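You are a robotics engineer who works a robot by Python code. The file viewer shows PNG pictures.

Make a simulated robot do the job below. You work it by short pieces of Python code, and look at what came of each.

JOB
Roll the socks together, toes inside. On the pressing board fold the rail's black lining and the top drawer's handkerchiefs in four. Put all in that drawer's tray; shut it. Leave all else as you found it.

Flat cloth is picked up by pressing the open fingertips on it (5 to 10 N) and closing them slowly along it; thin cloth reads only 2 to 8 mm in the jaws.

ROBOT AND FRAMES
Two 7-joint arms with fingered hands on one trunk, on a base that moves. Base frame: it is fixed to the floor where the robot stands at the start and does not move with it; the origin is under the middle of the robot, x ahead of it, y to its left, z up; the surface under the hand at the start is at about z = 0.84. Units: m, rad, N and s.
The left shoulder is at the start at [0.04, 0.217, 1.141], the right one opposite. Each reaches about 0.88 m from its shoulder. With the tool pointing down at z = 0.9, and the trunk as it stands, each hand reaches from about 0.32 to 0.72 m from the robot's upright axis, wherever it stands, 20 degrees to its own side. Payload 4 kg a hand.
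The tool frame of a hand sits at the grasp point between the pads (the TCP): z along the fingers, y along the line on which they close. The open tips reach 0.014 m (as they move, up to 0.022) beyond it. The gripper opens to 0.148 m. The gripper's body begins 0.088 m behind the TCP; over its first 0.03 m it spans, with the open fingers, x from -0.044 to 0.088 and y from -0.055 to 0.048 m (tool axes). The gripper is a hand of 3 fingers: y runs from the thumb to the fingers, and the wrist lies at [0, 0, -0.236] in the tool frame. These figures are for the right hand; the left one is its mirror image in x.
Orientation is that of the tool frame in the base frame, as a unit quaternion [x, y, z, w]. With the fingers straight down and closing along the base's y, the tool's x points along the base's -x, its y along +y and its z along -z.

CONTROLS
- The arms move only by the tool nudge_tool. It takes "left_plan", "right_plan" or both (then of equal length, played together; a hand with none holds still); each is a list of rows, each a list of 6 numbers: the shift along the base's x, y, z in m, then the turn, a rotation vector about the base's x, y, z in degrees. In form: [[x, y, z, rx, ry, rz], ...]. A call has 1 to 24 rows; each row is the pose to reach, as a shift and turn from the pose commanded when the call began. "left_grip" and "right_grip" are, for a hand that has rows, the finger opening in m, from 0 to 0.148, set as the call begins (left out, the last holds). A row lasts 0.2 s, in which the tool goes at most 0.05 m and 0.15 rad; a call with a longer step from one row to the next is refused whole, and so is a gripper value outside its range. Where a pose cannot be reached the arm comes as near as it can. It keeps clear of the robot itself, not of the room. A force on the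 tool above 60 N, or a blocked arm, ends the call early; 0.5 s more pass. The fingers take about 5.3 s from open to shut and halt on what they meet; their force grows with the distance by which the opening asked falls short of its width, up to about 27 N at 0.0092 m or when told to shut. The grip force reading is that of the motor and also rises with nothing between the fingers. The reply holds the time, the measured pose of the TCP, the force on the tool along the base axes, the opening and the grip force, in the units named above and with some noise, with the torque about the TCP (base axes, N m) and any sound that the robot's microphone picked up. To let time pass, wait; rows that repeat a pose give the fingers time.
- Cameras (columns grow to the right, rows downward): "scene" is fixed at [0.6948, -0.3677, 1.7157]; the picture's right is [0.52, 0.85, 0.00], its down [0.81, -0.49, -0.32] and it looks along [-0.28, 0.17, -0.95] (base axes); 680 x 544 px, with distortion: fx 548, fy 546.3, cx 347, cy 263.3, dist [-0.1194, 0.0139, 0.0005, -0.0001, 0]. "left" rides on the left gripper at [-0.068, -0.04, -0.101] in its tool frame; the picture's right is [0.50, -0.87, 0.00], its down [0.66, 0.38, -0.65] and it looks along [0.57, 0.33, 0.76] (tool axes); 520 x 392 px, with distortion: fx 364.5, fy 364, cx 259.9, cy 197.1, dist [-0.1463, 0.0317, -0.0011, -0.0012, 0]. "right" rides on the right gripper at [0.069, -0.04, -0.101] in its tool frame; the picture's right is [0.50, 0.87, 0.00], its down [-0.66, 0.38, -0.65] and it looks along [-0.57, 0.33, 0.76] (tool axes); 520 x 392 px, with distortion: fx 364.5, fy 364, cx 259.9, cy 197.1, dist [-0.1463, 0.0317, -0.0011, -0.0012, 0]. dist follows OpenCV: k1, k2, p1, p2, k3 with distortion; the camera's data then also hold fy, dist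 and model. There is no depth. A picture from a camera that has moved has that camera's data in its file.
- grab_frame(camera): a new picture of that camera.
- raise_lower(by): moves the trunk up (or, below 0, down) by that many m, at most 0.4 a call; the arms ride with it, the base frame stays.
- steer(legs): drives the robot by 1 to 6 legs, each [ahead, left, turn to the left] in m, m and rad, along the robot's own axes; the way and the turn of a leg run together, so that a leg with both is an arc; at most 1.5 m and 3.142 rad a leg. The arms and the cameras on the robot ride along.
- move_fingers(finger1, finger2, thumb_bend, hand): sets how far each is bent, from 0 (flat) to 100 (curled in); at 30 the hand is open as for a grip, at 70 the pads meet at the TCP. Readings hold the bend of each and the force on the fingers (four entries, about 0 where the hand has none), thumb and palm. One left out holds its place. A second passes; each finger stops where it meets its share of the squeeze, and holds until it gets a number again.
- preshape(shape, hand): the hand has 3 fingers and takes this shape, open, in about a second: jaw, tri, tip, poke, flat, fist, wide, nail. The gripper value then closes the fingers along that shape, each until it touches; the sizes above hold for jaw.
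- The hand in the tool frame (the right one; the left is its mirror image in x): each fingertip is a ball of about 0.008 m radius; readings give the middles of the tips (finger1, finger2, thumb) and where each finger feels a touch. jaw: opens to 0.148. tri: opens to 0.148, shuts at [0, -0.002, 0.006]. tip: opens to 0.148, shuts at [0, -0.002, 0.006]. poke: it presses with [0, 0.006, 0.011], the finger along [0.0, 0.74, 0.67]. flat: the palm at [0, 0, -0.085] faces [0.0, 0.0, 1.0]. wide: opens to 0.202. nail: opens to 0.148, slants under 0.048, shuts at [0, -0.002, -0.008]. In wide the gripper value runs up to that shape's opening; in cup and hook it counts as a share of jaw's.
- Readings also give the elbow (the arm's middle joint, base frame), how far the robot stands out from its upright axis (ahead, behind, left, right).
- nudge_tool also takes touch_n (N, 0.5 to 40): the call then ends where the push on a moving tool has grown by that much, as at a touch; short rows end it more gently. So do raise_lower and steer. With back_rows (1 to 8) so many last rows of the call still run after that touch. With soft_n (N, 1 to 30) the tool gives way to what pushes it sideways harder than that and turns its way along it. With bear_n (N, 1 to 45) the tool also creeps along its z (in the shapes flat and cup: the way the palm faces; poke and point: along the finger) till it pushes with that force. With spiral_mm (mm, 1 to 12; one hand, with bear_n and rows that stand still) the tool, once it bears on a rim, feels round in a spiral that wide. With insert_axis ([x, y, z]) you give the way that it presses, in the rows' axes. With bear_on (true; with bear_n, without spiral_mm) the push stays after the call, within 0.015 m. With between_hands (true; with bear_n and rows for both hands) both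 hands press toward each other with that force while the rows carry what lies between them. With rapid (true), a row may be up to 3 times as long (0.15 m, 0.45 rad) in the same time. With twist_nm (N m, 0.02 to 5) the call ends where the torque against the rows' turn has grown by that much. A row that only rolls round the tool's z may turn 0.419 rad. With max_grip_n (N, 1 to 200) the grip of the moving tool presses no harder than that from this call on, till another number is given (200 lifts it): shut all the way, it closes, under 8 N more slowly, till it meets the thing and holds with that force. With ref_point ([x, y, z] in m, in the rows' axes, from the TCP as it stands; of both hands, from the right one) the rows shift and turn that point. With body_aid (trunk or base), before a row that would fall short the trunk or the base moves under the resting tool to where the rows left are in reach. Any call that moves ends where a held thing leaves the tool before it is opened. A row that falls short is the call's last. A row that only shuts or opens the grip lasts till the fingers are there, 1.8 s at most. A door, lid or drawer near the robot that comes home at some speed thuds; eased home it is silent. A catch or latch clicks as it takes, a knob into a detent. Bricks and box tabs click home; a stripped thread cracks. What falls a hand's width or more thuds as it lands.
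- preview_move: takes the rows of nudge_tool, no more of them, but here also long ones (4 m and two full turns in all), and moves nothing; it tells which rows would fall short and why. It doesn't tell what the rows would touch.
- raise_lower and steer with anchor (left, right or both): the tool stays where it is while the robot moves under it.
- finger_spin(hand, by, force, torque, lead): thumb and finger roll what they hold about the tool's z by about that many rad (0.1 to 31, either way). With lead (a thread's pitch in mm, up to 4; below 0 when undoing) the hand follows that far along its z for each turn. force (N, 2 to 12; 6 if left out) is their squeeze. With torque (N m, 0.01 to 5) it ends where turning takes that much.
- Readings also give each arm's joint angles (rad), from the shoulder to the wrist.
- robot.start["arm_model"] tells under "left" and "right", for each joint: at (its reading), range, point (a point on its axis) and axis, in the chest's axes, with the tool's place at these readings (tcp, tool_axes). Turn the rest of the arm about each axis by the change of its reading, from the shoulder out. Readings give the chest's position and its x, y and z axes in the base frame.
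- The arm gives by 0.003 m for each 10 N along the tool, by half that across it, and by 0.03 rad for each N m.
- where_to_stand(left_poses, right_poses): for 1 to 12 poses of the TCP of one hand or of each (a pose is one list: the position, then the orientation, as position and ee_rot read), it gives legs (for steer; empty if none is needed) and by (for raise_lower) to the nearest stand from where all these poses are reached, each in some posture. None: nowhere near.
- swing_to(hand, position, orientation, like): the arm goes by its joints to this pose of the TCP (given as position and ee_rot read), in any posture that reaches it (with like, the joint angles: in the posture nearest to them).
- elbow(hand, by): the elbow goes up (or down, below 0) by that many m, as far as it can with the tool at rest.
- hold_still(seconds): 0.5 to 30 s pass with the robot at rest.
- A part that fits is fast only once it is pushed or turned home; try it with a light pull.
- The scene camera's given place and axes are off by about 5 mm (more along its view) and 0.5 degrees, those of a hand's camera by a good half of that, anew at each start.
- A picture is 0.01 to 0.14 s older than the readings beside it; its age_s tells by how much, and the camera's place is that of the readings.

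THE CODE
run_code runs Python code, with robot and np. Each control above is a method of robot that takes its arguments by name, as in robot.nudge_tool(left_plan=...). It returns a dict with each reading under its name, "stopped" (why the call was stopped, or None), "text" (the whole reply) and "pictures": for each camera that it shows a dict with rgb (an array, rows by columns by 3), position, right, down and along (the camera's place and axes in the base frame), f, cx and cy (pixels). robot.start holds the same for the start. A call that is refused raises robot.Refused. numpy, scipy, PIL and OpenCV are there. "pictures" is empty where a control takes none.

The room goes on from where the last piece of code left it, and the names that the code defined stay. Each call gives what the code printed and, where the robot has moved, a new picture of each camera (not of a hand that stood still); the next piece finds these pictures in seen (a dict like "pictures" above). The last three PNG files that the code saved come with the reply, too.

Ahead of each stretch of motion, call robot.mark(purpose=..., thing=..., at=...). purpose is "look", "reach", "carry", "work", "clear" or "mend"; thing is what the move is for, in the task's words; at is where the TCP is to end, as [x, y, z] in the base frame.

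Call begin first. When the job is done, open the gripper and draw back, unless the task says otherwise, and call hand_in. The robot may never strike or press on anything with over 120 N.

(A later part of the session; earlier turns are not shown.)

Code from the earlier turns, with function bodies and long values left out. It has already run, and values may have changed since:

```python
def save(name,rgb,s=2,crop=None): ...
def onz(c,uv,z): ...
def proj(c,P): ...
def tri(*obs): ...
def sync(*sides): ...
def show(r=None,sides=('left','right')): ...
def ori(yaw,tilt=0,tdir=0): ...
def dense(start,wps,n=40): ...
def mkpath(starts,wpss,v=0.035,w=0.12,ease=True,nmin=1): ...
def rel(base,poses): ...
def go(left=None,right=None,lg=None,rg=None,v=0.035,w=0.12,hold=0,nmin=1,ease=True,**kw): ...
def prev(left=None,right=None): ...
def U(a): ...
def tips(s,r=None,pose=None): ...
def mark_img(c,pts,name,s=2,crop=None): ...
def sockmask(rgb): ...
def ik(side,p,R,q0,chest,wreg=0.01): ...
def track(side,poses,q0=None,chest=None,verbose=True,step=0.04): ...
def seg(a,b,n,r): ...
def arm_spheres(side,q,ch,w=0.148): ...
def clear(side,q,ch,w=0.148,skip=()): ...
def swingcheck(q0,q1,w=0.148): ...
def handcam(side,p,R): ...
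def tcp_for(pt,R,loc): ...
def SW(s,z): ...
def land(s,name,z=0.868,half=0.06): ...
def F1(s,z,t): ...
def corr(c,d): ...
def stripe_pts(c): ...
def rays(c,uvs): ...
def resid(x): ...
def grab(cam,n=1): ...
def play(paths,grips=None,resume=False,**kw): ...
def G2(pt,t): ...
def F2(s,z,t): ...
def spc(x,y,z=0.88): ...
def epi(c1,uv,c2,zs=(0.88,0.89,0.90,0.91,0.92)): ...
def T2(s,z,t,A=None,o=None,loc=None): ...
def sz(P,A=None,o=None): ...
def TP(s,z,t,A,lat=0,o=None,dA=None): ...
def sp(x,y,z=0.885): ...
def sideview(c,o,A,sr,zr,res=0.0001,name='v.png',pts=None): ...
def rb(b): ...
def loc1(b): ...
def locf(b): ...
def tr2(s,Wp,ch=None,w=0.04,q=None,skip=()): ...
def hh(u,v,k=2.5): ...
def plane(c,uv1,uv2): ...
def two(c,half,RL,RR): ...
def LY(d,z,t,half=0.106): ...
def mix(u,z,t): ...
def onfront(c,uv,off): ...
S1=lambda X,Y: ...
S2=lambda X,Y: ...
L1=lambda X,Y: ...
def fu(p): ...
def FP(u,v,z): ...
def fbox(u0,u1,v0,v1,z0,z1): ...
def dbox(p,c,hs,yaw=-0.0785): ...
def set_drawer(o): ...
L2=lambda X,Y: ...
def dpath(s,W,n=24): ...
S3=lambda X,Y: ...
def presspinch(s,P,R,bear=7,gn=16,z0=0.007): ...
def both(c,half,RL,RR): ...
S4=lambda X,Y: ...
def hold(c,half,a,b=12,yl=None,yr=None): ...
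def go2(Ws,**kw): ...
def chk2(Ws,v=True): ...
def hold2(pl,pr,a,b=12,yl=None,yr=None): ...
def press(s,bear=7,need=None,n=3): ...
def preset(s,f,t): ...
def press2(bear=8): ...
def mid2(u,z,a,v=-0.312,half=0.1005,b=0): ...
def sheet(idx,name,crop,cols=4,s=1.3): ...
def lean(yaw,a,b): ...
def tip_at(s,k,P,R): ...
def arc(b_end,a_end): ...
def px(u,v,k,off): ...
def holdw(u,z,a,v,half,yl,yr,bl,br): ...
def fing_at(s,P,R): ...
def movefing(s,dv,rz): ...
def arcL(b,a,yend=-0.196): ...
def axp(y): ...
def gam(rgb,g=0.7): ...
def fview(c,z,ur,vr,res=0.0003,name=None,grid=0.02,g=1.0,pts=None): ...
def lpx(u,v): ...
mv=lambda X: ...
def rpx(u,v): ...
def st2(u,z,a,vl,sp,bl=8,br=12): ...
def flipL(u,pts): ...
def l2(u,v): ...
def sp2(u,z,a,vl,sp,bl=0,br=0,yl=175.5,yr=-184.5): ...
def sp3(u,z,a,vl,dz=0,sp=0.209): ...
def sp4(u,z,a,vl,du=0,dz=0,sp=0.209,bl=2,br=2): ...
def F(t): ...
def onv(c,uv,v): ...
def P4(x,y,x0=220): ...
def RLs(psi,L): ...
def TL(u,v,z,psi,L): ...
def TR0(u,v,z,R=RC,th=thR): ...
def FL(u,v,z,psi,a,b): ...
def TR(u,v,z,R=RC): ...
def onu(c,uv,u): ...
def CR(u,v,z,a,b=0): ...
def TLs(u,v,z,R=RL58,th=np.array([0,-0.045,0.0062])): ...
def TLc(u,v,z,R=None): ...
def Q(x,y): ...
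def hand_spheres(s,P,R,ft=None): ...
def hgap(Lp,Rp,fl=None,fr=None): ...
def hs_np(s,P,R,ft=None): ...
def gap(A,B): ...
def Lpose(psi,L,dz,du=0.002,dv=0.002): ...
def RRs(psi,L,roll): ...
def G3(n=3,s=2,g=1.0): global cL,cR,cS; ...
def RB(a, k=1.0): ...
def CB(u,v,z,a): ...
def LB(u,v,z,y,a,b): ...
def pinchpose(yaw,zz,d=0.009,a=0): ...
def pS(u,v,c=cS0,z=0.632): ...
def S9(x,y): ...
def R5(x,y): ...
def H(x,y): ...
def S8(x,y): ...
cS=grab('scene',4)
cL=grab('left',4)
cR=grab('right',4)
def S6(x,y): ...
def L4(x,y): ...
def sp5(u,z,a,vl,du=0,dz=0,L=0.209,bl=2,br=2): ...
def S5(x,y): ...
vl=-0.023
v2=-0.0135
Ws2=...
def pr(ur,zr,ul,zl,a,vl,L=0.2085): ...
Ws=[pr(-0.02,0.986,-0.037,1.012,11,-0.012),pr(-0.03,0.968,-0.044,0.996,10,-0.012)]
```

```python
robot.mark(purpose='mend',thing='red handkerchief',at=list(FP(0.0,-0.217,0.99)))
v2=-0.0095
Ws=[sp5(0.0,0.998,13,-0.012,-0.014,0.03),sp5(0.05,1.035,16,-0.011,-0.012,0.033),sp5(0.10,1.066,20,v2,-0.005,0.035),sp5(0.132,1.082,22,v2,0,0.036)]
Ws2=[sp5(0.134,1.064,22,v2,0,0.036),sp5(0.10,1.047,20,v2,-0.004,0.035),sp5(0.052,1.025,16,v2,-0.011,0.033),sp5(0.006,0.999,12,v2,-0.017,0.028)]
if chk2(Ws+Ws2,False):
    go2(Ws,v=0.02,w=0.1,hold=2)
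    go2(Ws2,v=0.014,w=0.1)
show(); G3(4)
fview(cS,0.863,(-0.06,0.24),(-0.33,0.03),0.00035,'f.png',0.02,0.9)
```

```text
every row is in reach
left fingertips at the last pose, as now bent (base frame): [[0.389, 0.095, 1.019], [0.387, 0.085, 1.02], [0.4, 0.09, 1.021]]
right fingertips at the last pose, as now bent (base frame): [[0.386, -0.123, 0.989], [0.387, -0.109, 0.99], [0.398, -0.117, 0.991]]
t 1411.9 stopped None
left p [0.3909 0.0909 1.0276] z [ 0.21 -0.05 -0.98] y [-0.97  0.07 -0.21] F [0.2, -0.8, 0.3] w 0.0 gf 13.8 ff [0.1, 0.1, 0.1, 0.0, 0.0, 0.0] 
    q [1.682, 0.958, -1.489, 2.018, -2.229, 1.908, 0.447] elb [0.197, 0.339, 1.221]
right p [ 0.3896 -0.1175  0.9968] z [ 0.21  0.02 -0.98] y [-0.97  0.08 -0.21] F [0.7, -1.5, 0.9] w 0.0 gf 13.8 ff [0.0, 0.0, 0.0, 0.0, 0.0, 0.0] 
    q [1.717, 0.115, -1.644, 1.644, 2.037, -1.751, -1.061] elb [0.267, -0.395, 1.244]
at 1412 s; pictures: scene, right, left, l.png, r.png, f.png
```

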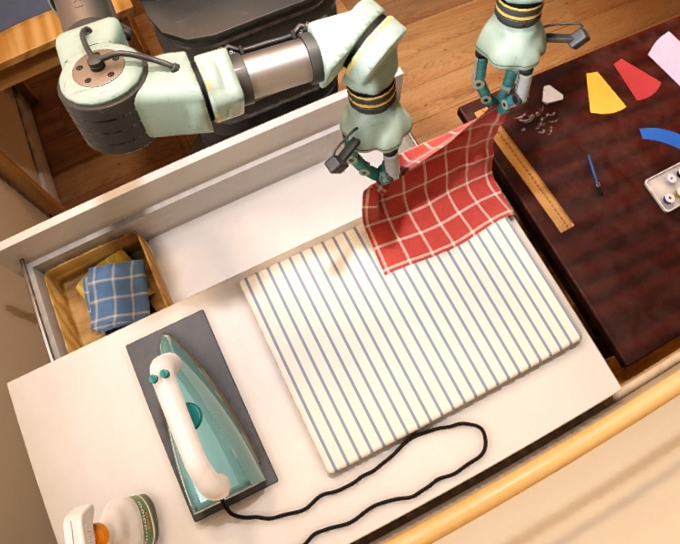

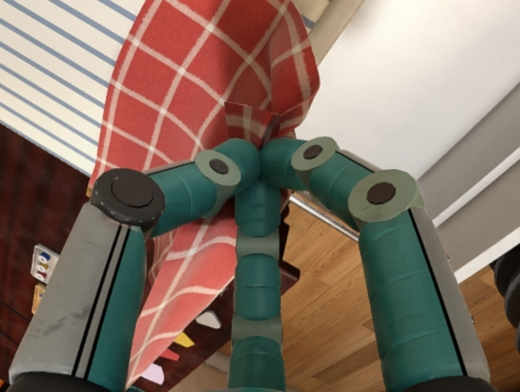

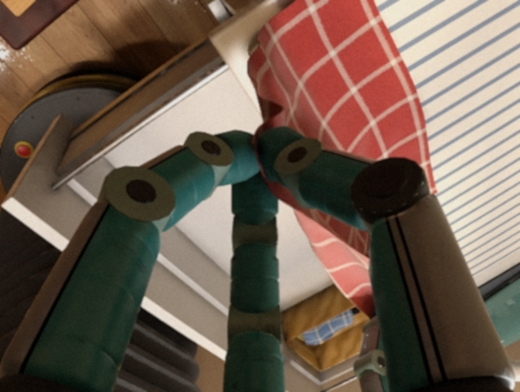

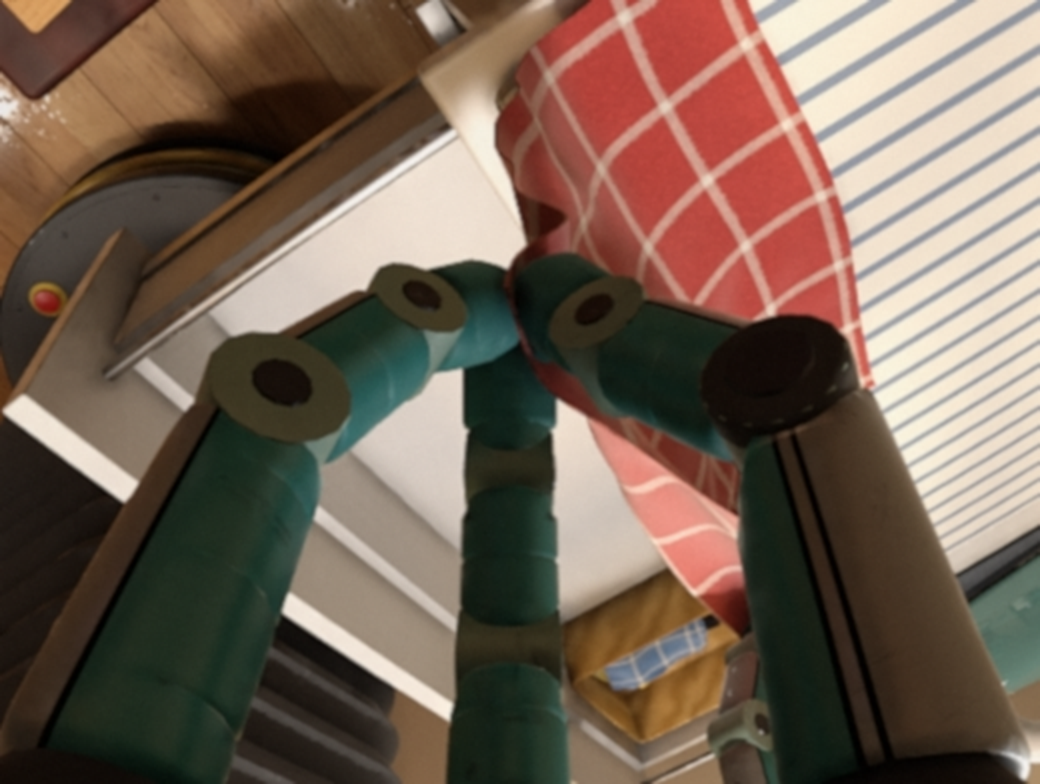

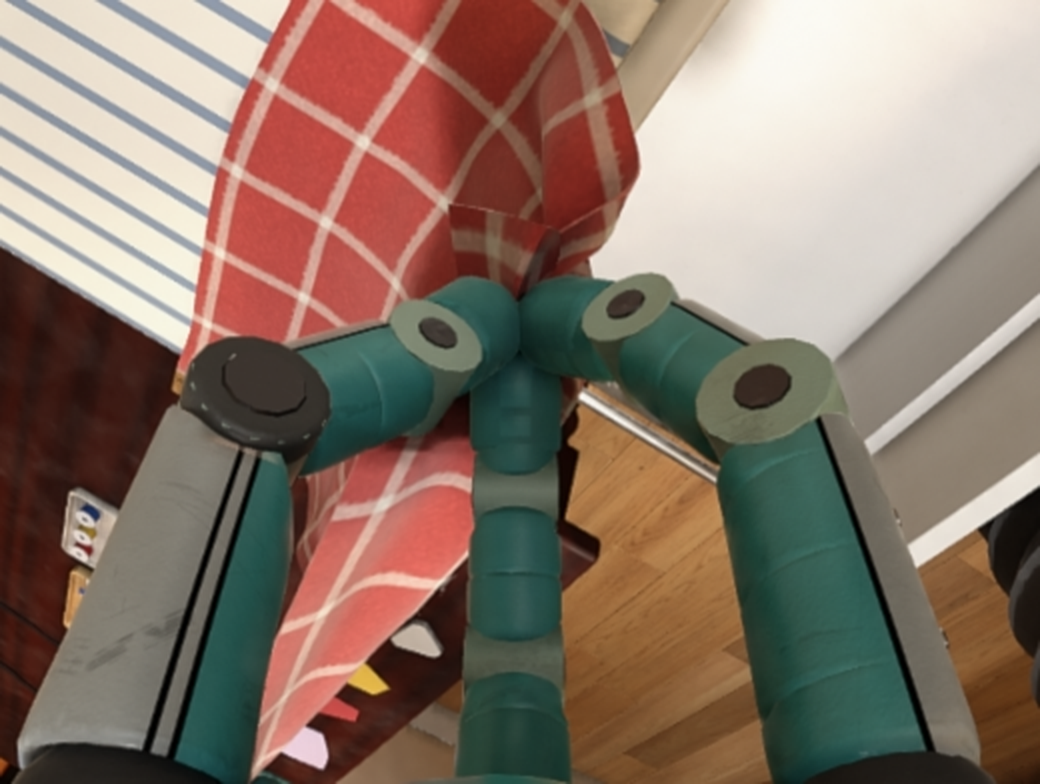

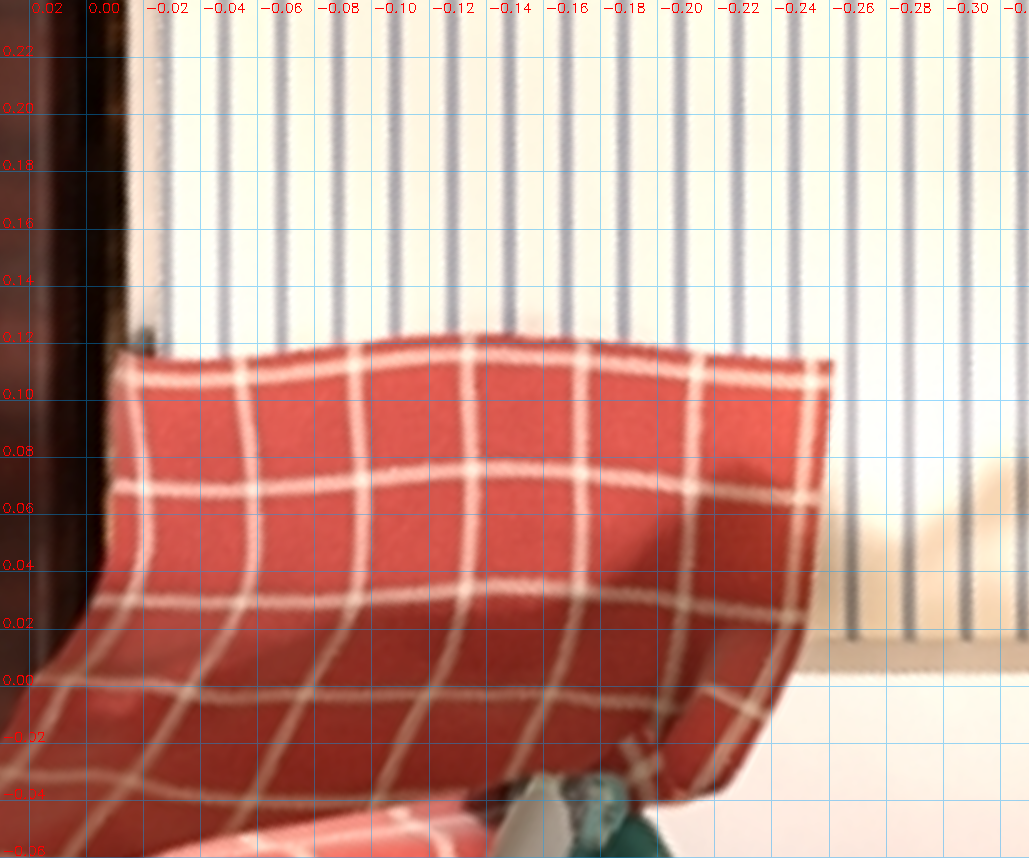

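```python
Ws=[pr(-0.006,0.992,-0.027,1.02,11,-0.0095),pr(-0.014,0.968,-0.031,0.996,10,-0.010),pr(-0.004,0.947,-0.01,0.973,8,-0.011),pr(0.022,0.934,0.03,0.957,6,-0.013),pr(0.049,0.916,0.068,0.933,3,-0.015),pr(0.064,0.898,0.088,0.908,1,-0.017)]
if chk2(Ws):
    robot.mark(purpose='work',thing='red handkerchief',at=list(FP(0.073,-0.225,0.881)))
    go2(Ws,v=0.013,w=0.1)
show(); G3(4)
fview(cS,0.865,(-0.06,0.24),(-0.33,0.03),0.00035,'f.png',0.02,0.9)
```

```text
[0.37 0.09 1.03] err 0.000 0.0 q [ 1.68  0.97 -1.49  2.05 -2.21  1.92  0.46] elb [0.2  0.34 1.22] wr [0.33 0.1  1.26]
       [('top', 0.173), ('dleft', 0.255), ('side', 0.28)]
[0.37 0.09 1.  ] err 0.000 0.0 q [ 1.63  0.97 -1.5   2.06 -2.23  1.89  0.49] elb [0.2  0.35 1.21] wr [0.33 0.1  1.23]
       [('top', 0.15), ('dleft', 0.231), ('side', 0.258)]
[0.39 0.09 0.98] err 0.000 0.0 q [ 1.59  0.92 -1.52  1.95 -2.23  1.85  0.44] elb [0.21 0.33 1.2 ] wr [0.36 0.1  1.21]
       [('top', 0.124), ('dleft', 0.208), ('side', 0.238)]
[0.43 0.08 0.96] err 0.000 0.0 q [ 1.56  0.84 -1.54  1.75 -2.21  1.82  0.34] elb [0.23 0.31 1.19] wr [0.41 0.09 1.2 ]
       [('top', 0.107), ('dleft', 0.192), ('side', 0.225)]
[0.47 0.08 0.94] err 0.000 0.0 q [ 1.54  0.73 -1.56  1.5  -2.17  1.8   0.21] elb [0.25 0.28 1.18] wr [0.46 0.09 1.18]
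       [('top', 0.084), ('dleft', 0.174), ('side', 0.205)]
[0.49 0.07 0.92] err 0.000 0.0 q [ 1.5   0.66 -1.58  1.34 -2.15  1.78  0.14] elb [0.26 0.25 1.17] wr [0.48 0.08 1.15]
       [('top', 0.059), ('dleft', 0.157), ('side', 0.185)]
[ 0.38 -0.11  0.99] err 0.000 0.0 q [ 1.71  0.11 -1.65  1.65  2.05 -1.75 -1.06] elb [ 0.27 -0.39  1.24] wr [ 0.33 -0.12  1.22]
       [('top', 0.136), ('handle', 0.255), ('dleft', 0.264)]
[ 0.37 -0.11  0.97] err 0.000 0.0 q [ 1.67  0.11 -1.66  1.67  2.01 -1.73 -1.05] elb [ 0.27 -0.39  1.22] wr [ 0.33 -0.12  1.2 ]
       [('top', 0.113), ('handle', 0.242), ('dleft', 0.245)]
[ 0.38 -0.12  0.95] err 0.000 0.0 q [ 1.61  0.11 -1.66  1.6   2.   -1.72 -1.11] elb [ 0.27 -0.39  1.21] wr [ 0.35 -0.12  1.18]
       [('top', 0.092), ('handle', 0.228), ('dleft', 0.23)]
[ 0.41 -0.12  0.94] err 0.000 0.0 q [ 1.57  0.09 -1.64  1.45  2.01 -1.73 -1.24] elb [ 0.27 -0.38  1.19] wr [ 0.38 -0.13  1.17]
       [('top', 0.078), ('handle', 0.22), ('dleft', 0.222)]
[ 0.43 -0.13  0.92] err 0.000 0.0 q [ 1.52  0.05 -1.62  1.25  2.04 -1.75 -1.4 ] elb [ 0.27 -0.37  1.17] wr [ 0.42 -0.13  1.15]
       [('top', 0.061), ('dleft', 0.212), ('handle', 0.215)]
[ 0.45 -0.13  0.9 ] err 0.000 0.0 q [ 1.48  0.02 -1.6   1.11  2.04 -1.75 -1.5 ] elb [ 0.27 -0.36  1.16] wr [ 0.44 -0.14  1.13]
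       [('top', 0.043), ('dleft', 0.203), ('iron', 0.211)]
every row is in reach
left fingertips at the last pose, as now bent (base frame): [[0.486, 0.08, 0.9], [0.484, 0.07, 0.901], [0.497, 0.075, 0.901]]
right fingertips at the last pose, as now bent (base frame): [[0.442, -0.136, 0.889], [0.443, -0.122, 0.89], [0.454, -0.13, 0.889]]
t 1416.0 stopped None
left p [0.4883 0.0757 0.9083] z [ 0.02 -0.04 -1.  ] y [-1.    0.08 -0.02] F [-0.6, -0.4, 0.8] w 0.0 gf 14.3 ff [0.0, 0.1, 0.0, 0.1, 0.0, 0.1] 
    q [1.489, 0.675, -1.573, 1.377, -2.161, 1.763, 0.157] elb [0.26, 0.257, 1.167]
right p [ 0.4471 -0.1299  0.8955] z [ 0.02  0.04 -1.  ] y [-1.    0.08 -0.02] F [-0.5, -1.3, 1.1] w 0.0 gf 14.1 ff [0.0, 0.0, 0.1, 0.1, 0.0, 0.0] 
    q [1.478, 0.031, -1.609, 1.155, 2.035, -1.742, -1.473] elb [0.272, -0.365, 1.158]
at 1416 s; pictures: scene, right, left, l.png, r.png, f.png
```

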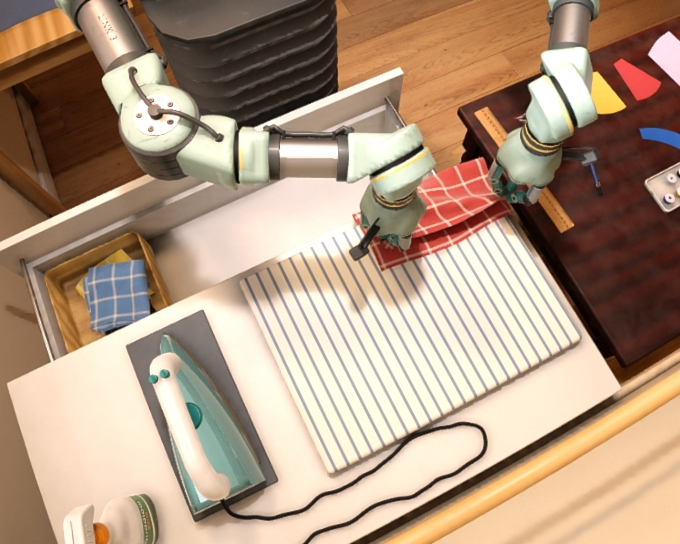

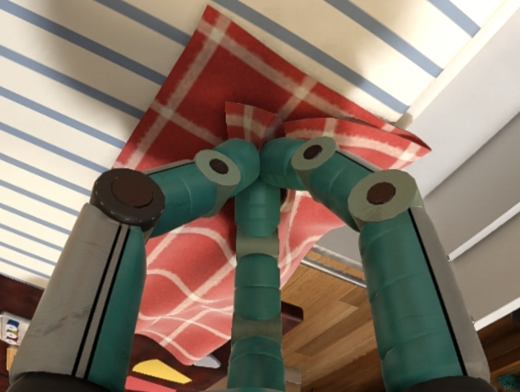

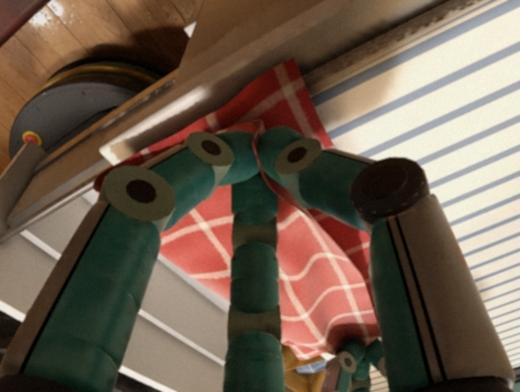

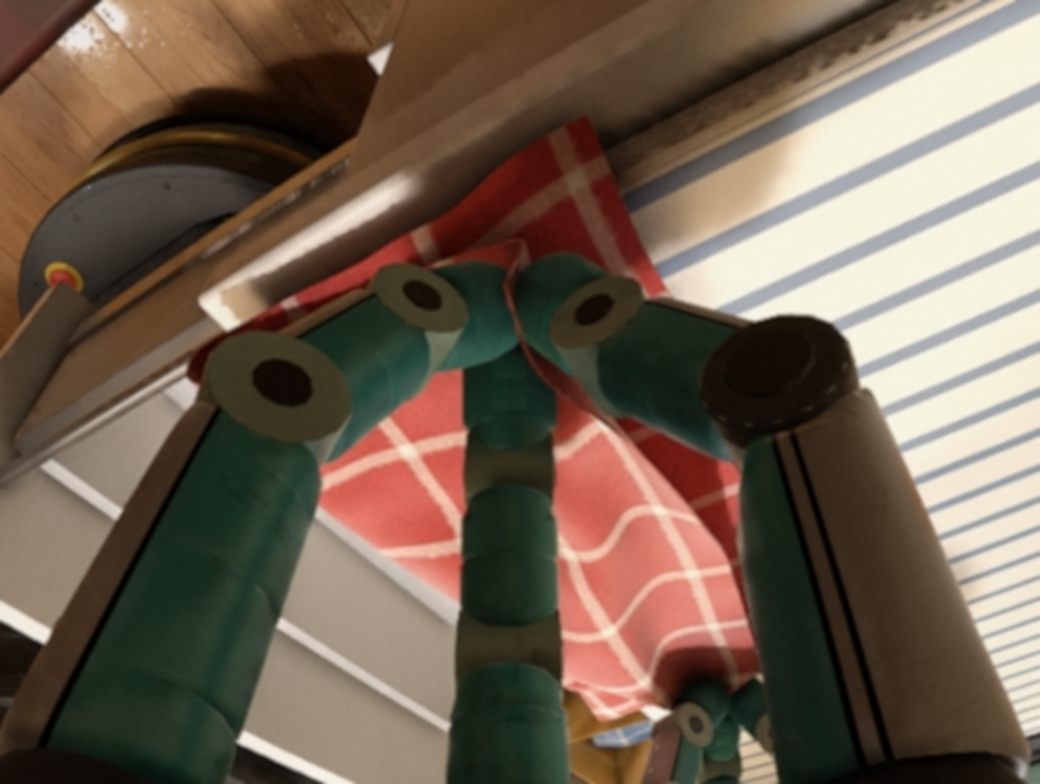

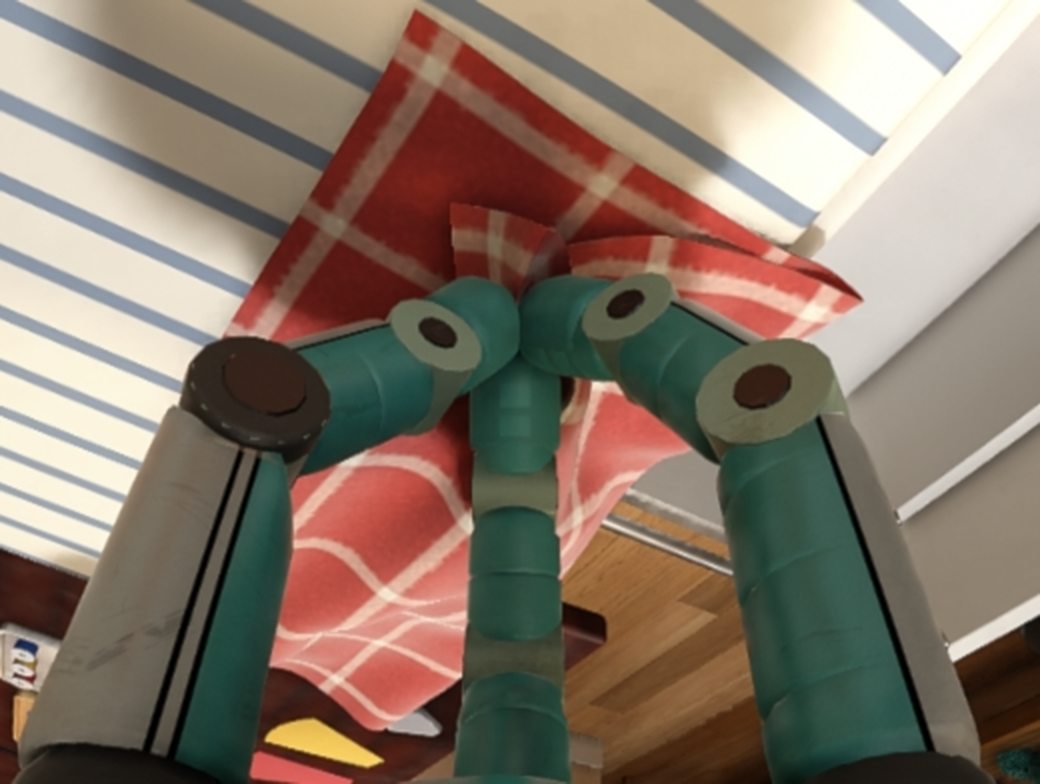

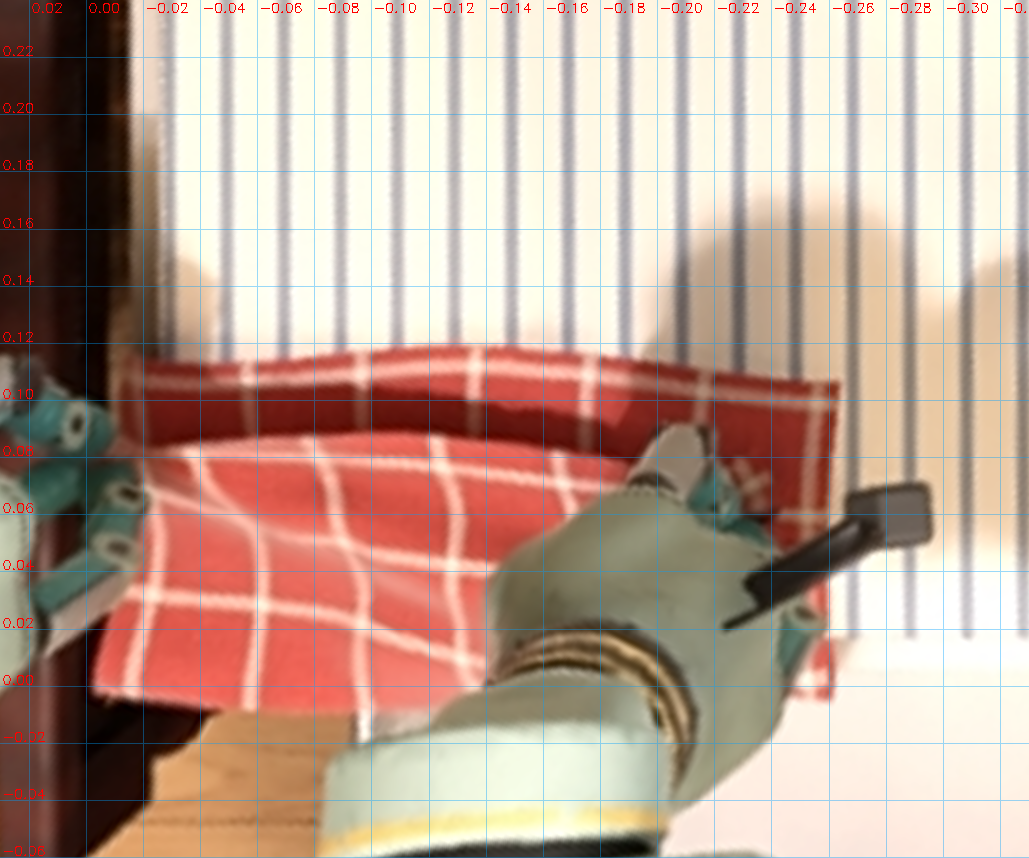

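```python
def pS(u,v,z=0.865): return proj(cS,FP(u,v,z))[0]
p,e=tri((cS,pS(-0.004,-0.2615)),(cR,H(863,298))); print('fold R',fu(p),e)
p,e=tri((cS,pS(0.106,-0.2635)),(cR,H(417,8))); print('BR',fu(p),e)
p,e=tri((cS,pS(0.1155,-0.0115)),(cL,H(587,115))); print('BL',fu(p),e)
p,e=tri((cS,pS(-0.001,-0.003)),(cL,H(188,372)),(cR,H(372,730))); print('fold L',fu(p),e)
for nm,uv in [('l2',(603,185)),('l3',(775,258))]: print(nm,fu(onz(cR,H(*uv),0.862)))
for nm,uv in [('t4',(835,303)),('t5',(660,258)),('t6',(572,262))]: print(nm,onv(cR,H(*uv),-0.25),onv(cR,H(*uv),-0.24))
for nm,uv in [('le2',(415,228)),('le3',(285,302))]: print(nm,onv(cL,H(*uv),-0.008),onv(cL,H(*uv),-0.011))
print([fu(t) for t in tips('left')],[fu(t) for t in tips('right')])
save('r.png',gam(cR['rgb'],0.8),4,(200,60,460,260))
save('l.png',gam(cL['rgb'],0.7),4,(70,40,350,260))
save('s.png',gam(cS['rgb'],0.9),6,(340,140,540,290))
```

```text
fold R [-0.0044 -0.261   0.8639] [0.0003, 0.0003]
BR [ 0.1063 -0.264   0.8654] [0.0004, 0.0004]
BL [ 0.1147 -0.0065  0.8555] [0.0015, 0.0015]
fold L [ 0.0061 -0.0056  0.8743] [0.004, 0.0013, 0.0033]
l2 [ 0.0596 -0.2514  0.862 ]
l3 [ 0.0186 -0.257   0.862 ]
t4 [-0.0135 -0.25    0.8459] [-0.0355 -0.24    0.8168]
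t5 [ 0.0464 -0.25    0.8766] [ 0.0359 -0.24    0.8535]
t6 [ 0.0667 -0.25    0.8954] [ 0.06   -0.24    0.8759]
le2 [ 0.0706 -0.008   0.8594] [ 0.0678 -0.011   0.8521]
le3 [ 0.0311 -0.008   0.8587] [ 0.0264 -0.011   0.8514]
[array([ 0.0859, -0.0136,  0.9004]), array([ 0.0847, -0.0237,  0.9015]), array([ 0.0976, -0.0183,  0.9001])] [array([ 0.0578, -0.2325,  0.8886]), array([ 0.0593, -0.2187,  0.8899]), array([ 0.07  , -0.2251,  0.8884])]
at 1416 s; pictures: r.png, l.png, s.png
```

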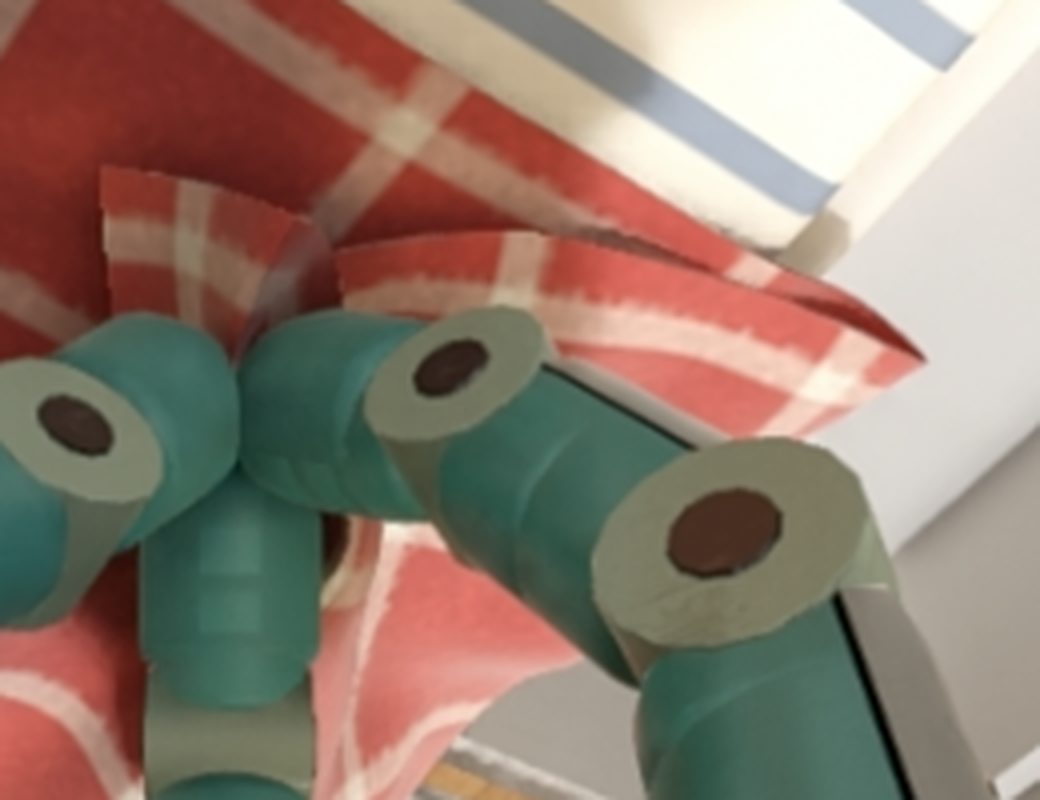

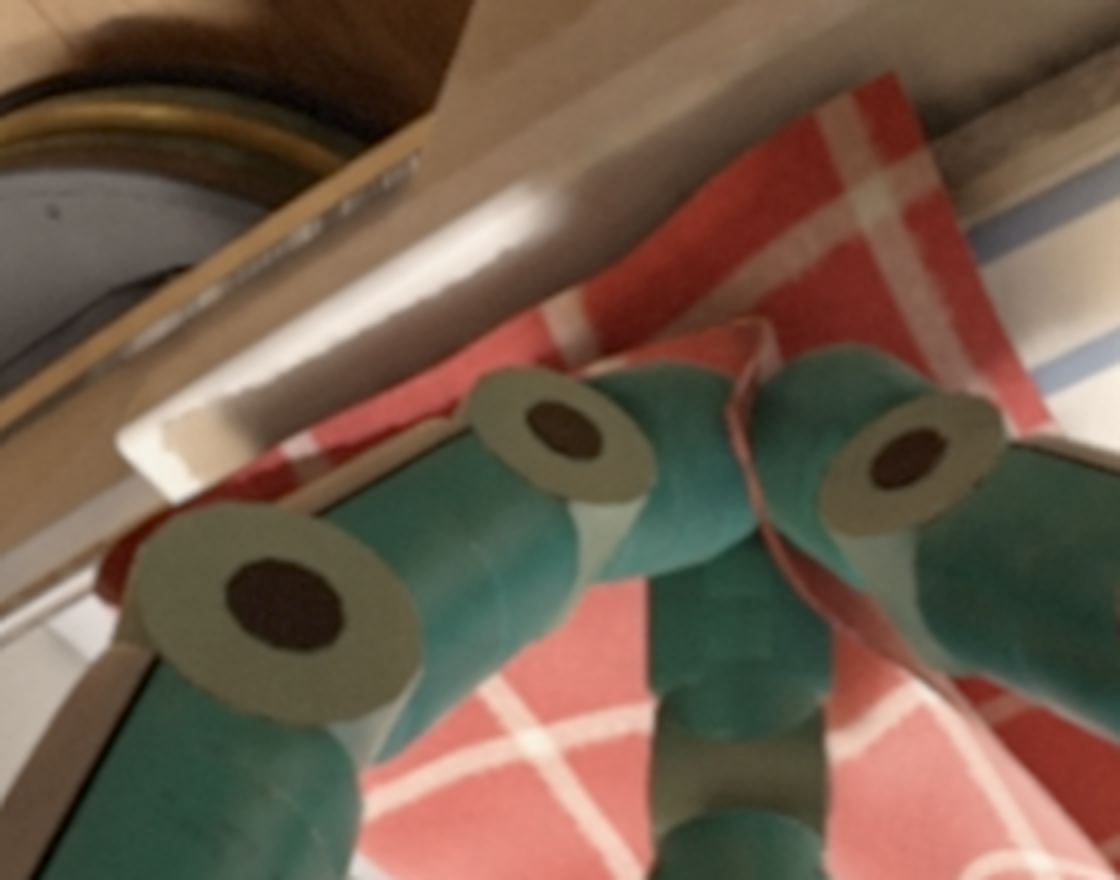

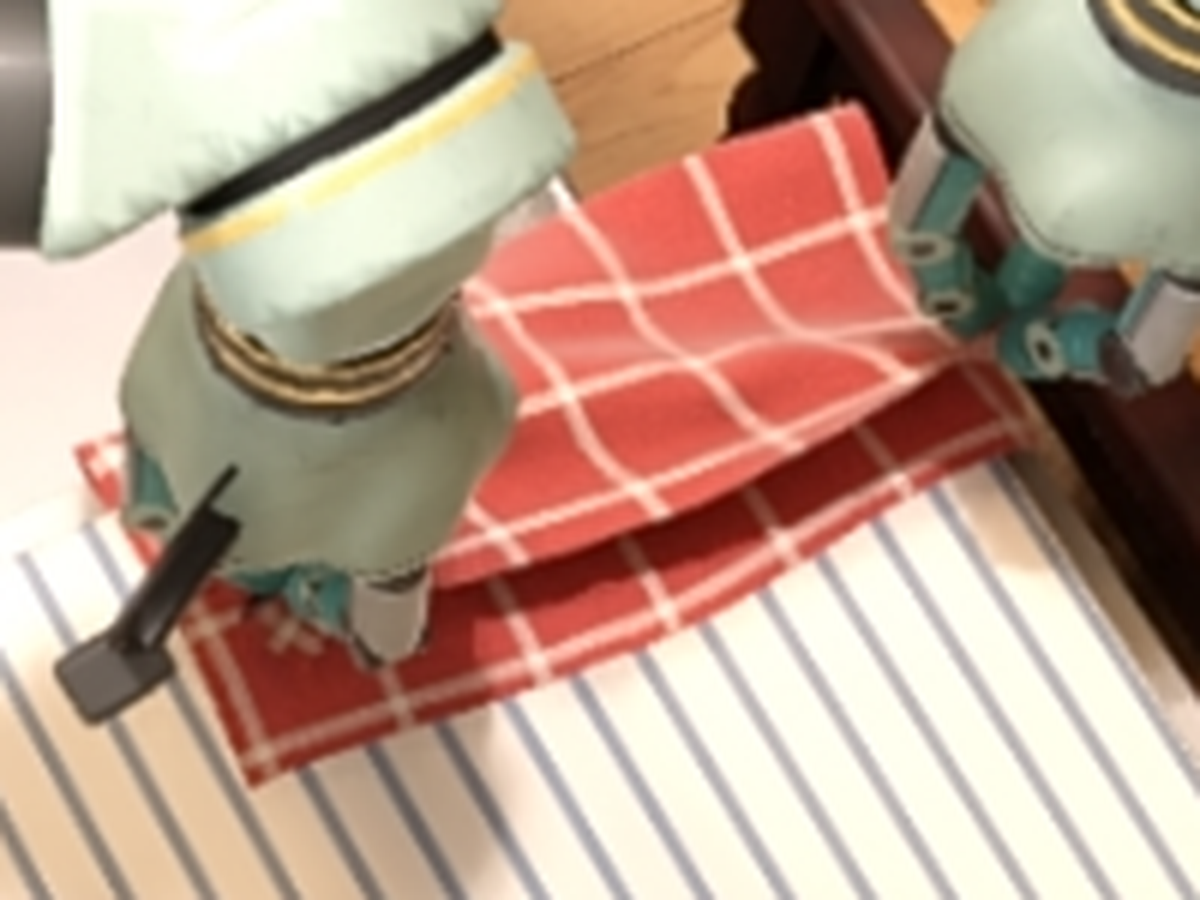

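```python
robot.mark(purpose='mend',thing='red handkerchief',at=list(FP(-0.02,-0.217,0.96)))
Ws=[pr(0.045,0.922,0.064,0.938,3,-0.015),pr(0.012,0.95,0.015,0.972,7,-0.012),pr(-0.008,0.976,-0.022,1.003,10,-0.0095),pr(-0.017,0.987,-0.041,1.015,11,-0.0085),pr(-0.024,0.962,-0.044,0.99,10,-0.009)]
if chk2(Ws,False):
    go2(Ws,v=0.014,w=0.1)
show(); G3(4)
fview(cS,0.863,(-0.06,0.24),(-0.33,0.03),0.00035,'f.png',0.02,0.9)
```

```text
every row is in reach
left fingertips at the last pose, as now bent (base frame): [[0.357, 0.098, 0.982], [0.354, 0.088, 0.983], [0.367, 0.093, 0.984]]
right fingertips at the last pose, as now bent (base frame): [[0.356, -0.12, 0.952], [0.358, -0.106, 0.953], [0.368, -0.114, 0.954]]
t 1419.7 stopped None
left p [0.357  0.0941 0.9907] z [ 0.17 -0.04 -0.98] y [-0.98  0.08 -0.17] F [0.8, -0.6, 0.3] w 0.0 gf 13.8 ff [0.1, 0.0, 0.0, 0.1, 0.1, 0.0] 
    q [1.606, 1.004, -1.497, 2.131, -2.25, 1.878, 0.527] elb [0.186, 0.351, 1.202]
right p [ 0.3596 -0.1135  0.9598] z [ 0.18  0.03 -0.98] y [-0.98  0.08 -0.18] F [0.1, -0.5, 1.1] w 0.0 gf 14.2 ff [0.0, 0.0, 0.0, 0.0, 0.0, 0.0] 
    q [1.662, 0.117, -1.677, 1.735, 1.981, -1.716, -0.984] elb [0.27, -0.396, 1.222]
at 1420 s; pictures: scene, right, left, l.png, r.png, f.png
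```

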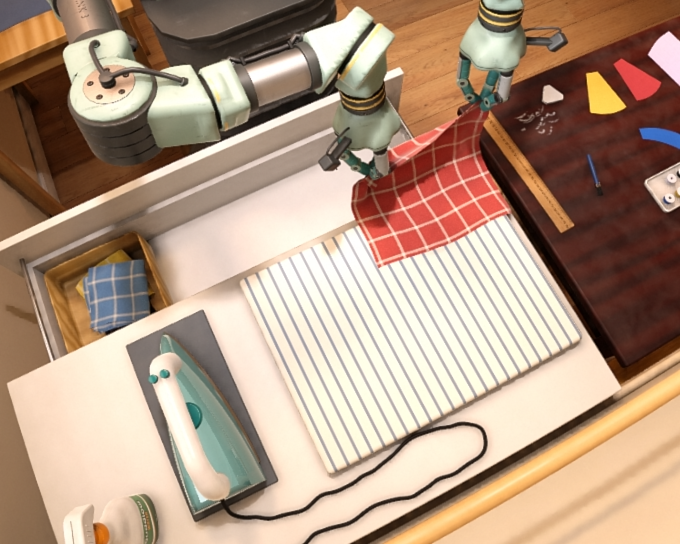

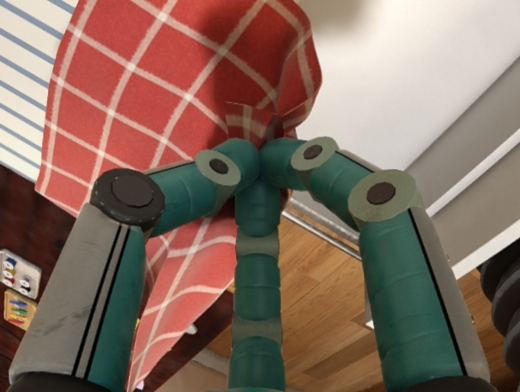

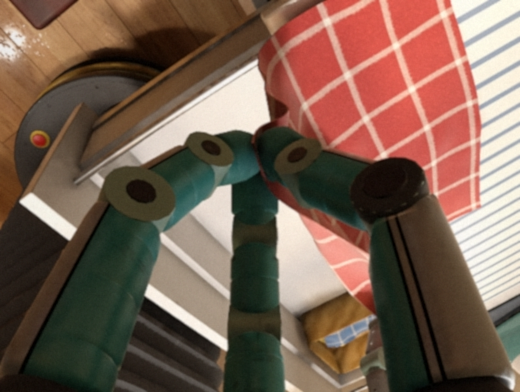

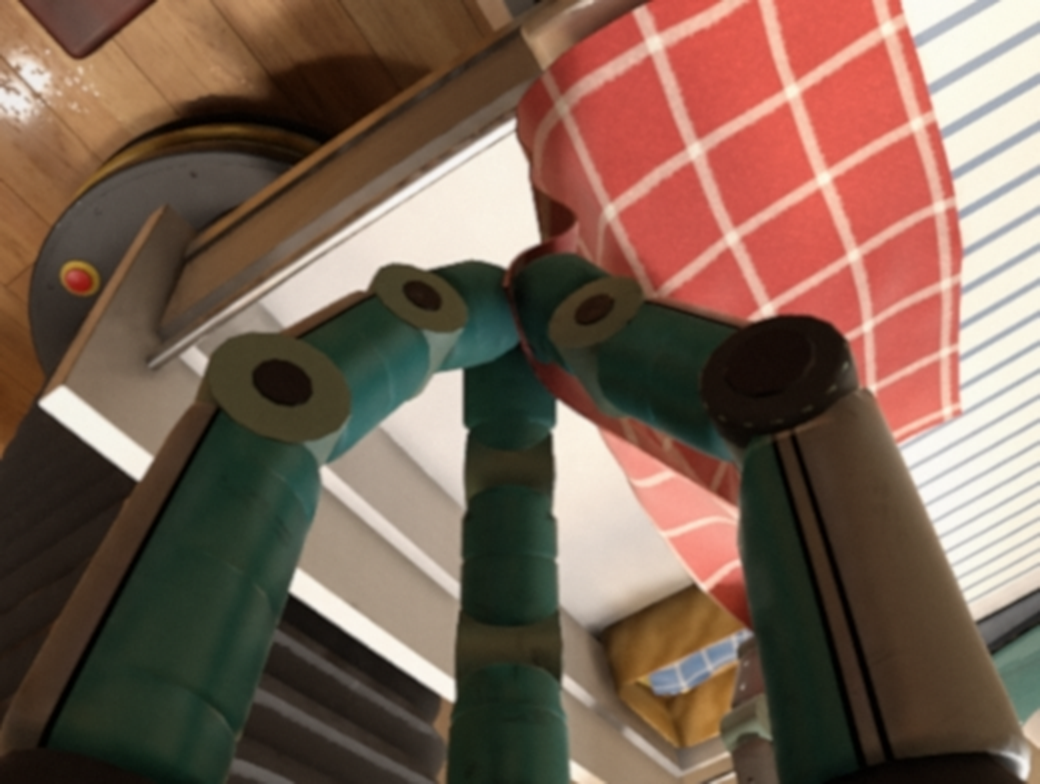

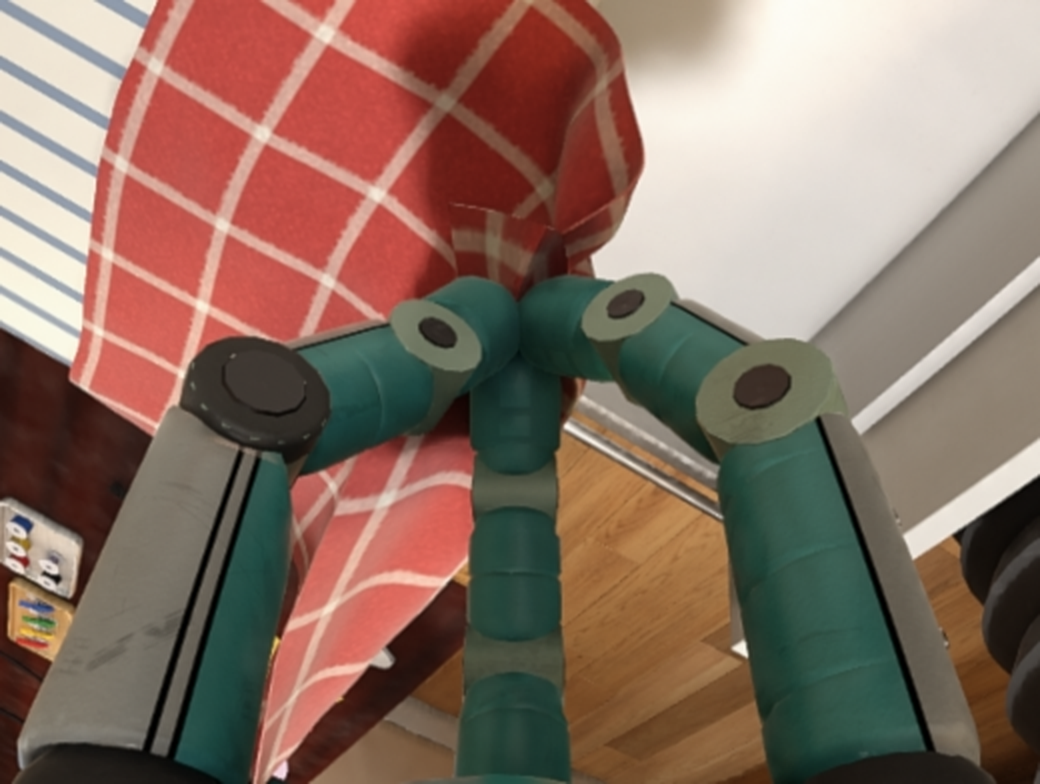

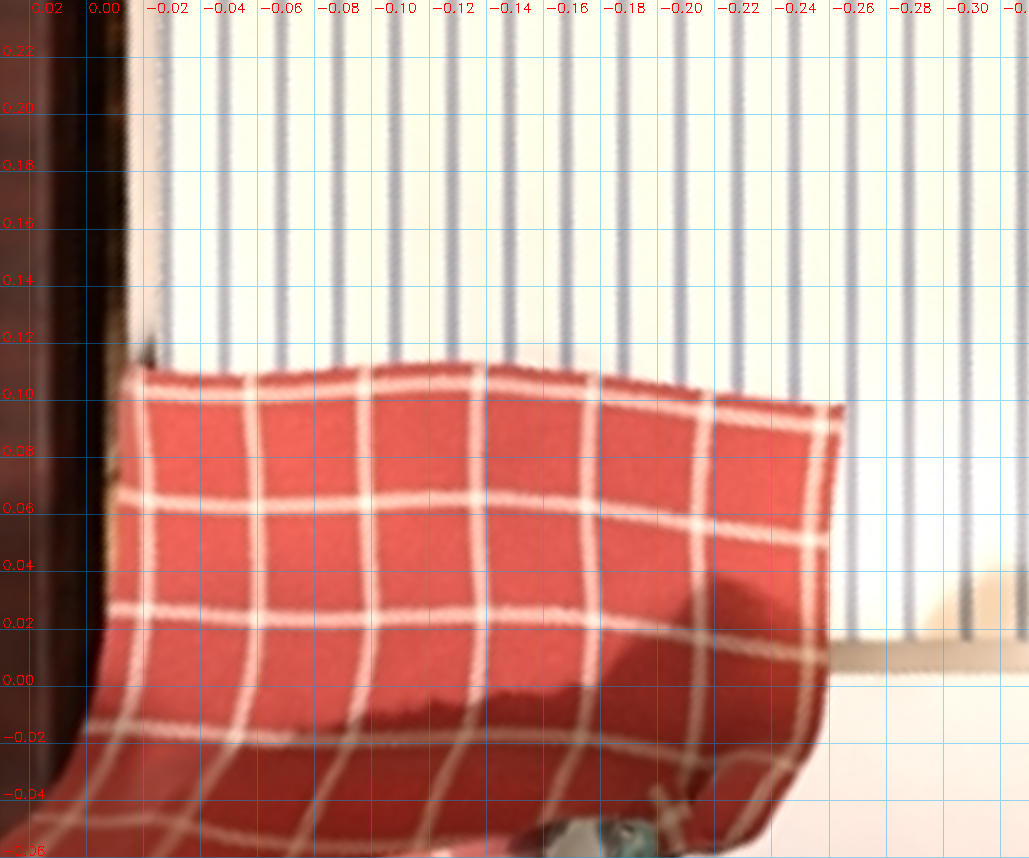

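```python
Ws=[pr(-0.02,0.942,-0.027,0.974,9,-0.010),pr(0.002,0.933,0.012,0.961,6,-0.012),pr(0.022,0.918,0.05,0.941,4,-0.015),pr(0.038,0.90,0.078,0.914,1,-0.018),pr(0.046,0.888,0.091,0.892,0,-0.02)]
if chk2(Ws,False):
    robot.mark(purpose='work',thing='red handkerchief',at=list(FP(0.05,-0.225,0.881)))
    go2(Ws,v=0.013,w=0.1)
show(); G3(4)
fview(cS,0.865,(-0.06,0.24),(-0.33,0.03),0.00035,'f.png',0.02,0.9)
```

```text
every row is in reach
left fingertips at the last pose, as now bent (base frame): [[0.488, 0.077, 0.884], [0.486, 0.067, 0.886], [0.5, 0.072, 0.884]]
right fingertips at the last pose, as now bent (base frame): [[0.424, -0.134, 0.879], [0.425, -0.12, 0.88], [0.436, -0.128, 0.879]]
t 1423.3 stopped None
left p [0.4908 0.0726 0.8919] z [-0.   -0.03 -1.  ] y [-1.    0.08  0.  ] F [0.5, -0.3, 1.0] w 0.0 gf 14.2 ff [0.0, 0.1, 0.0, 0.1, 0.0, 0.1] 
    q [1.464, 0.646, -1.581, 1.323, -2.155, 1.751, 0.138] elb [0.264, 0.248, 1.159]
right p [ 0.4287 -0.1276  0.8858] z [ 0.01  0.04 -1.  ] y [-1.    0.08 -0.  ] F [0.0, -1.2, 1.7] w 0.0 gf 13.5 ff [0.0, 0.1, 0.0, 0.1, 0.0, 0.0] 
    q [1.464, 0.052, -1.623, 1.232, 2.03, -1.728, -1.424] elb [0.271, -0.372, 1.152]
at 1423 s; pictures: scene, right, left, l.png, r.png, f.png
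```

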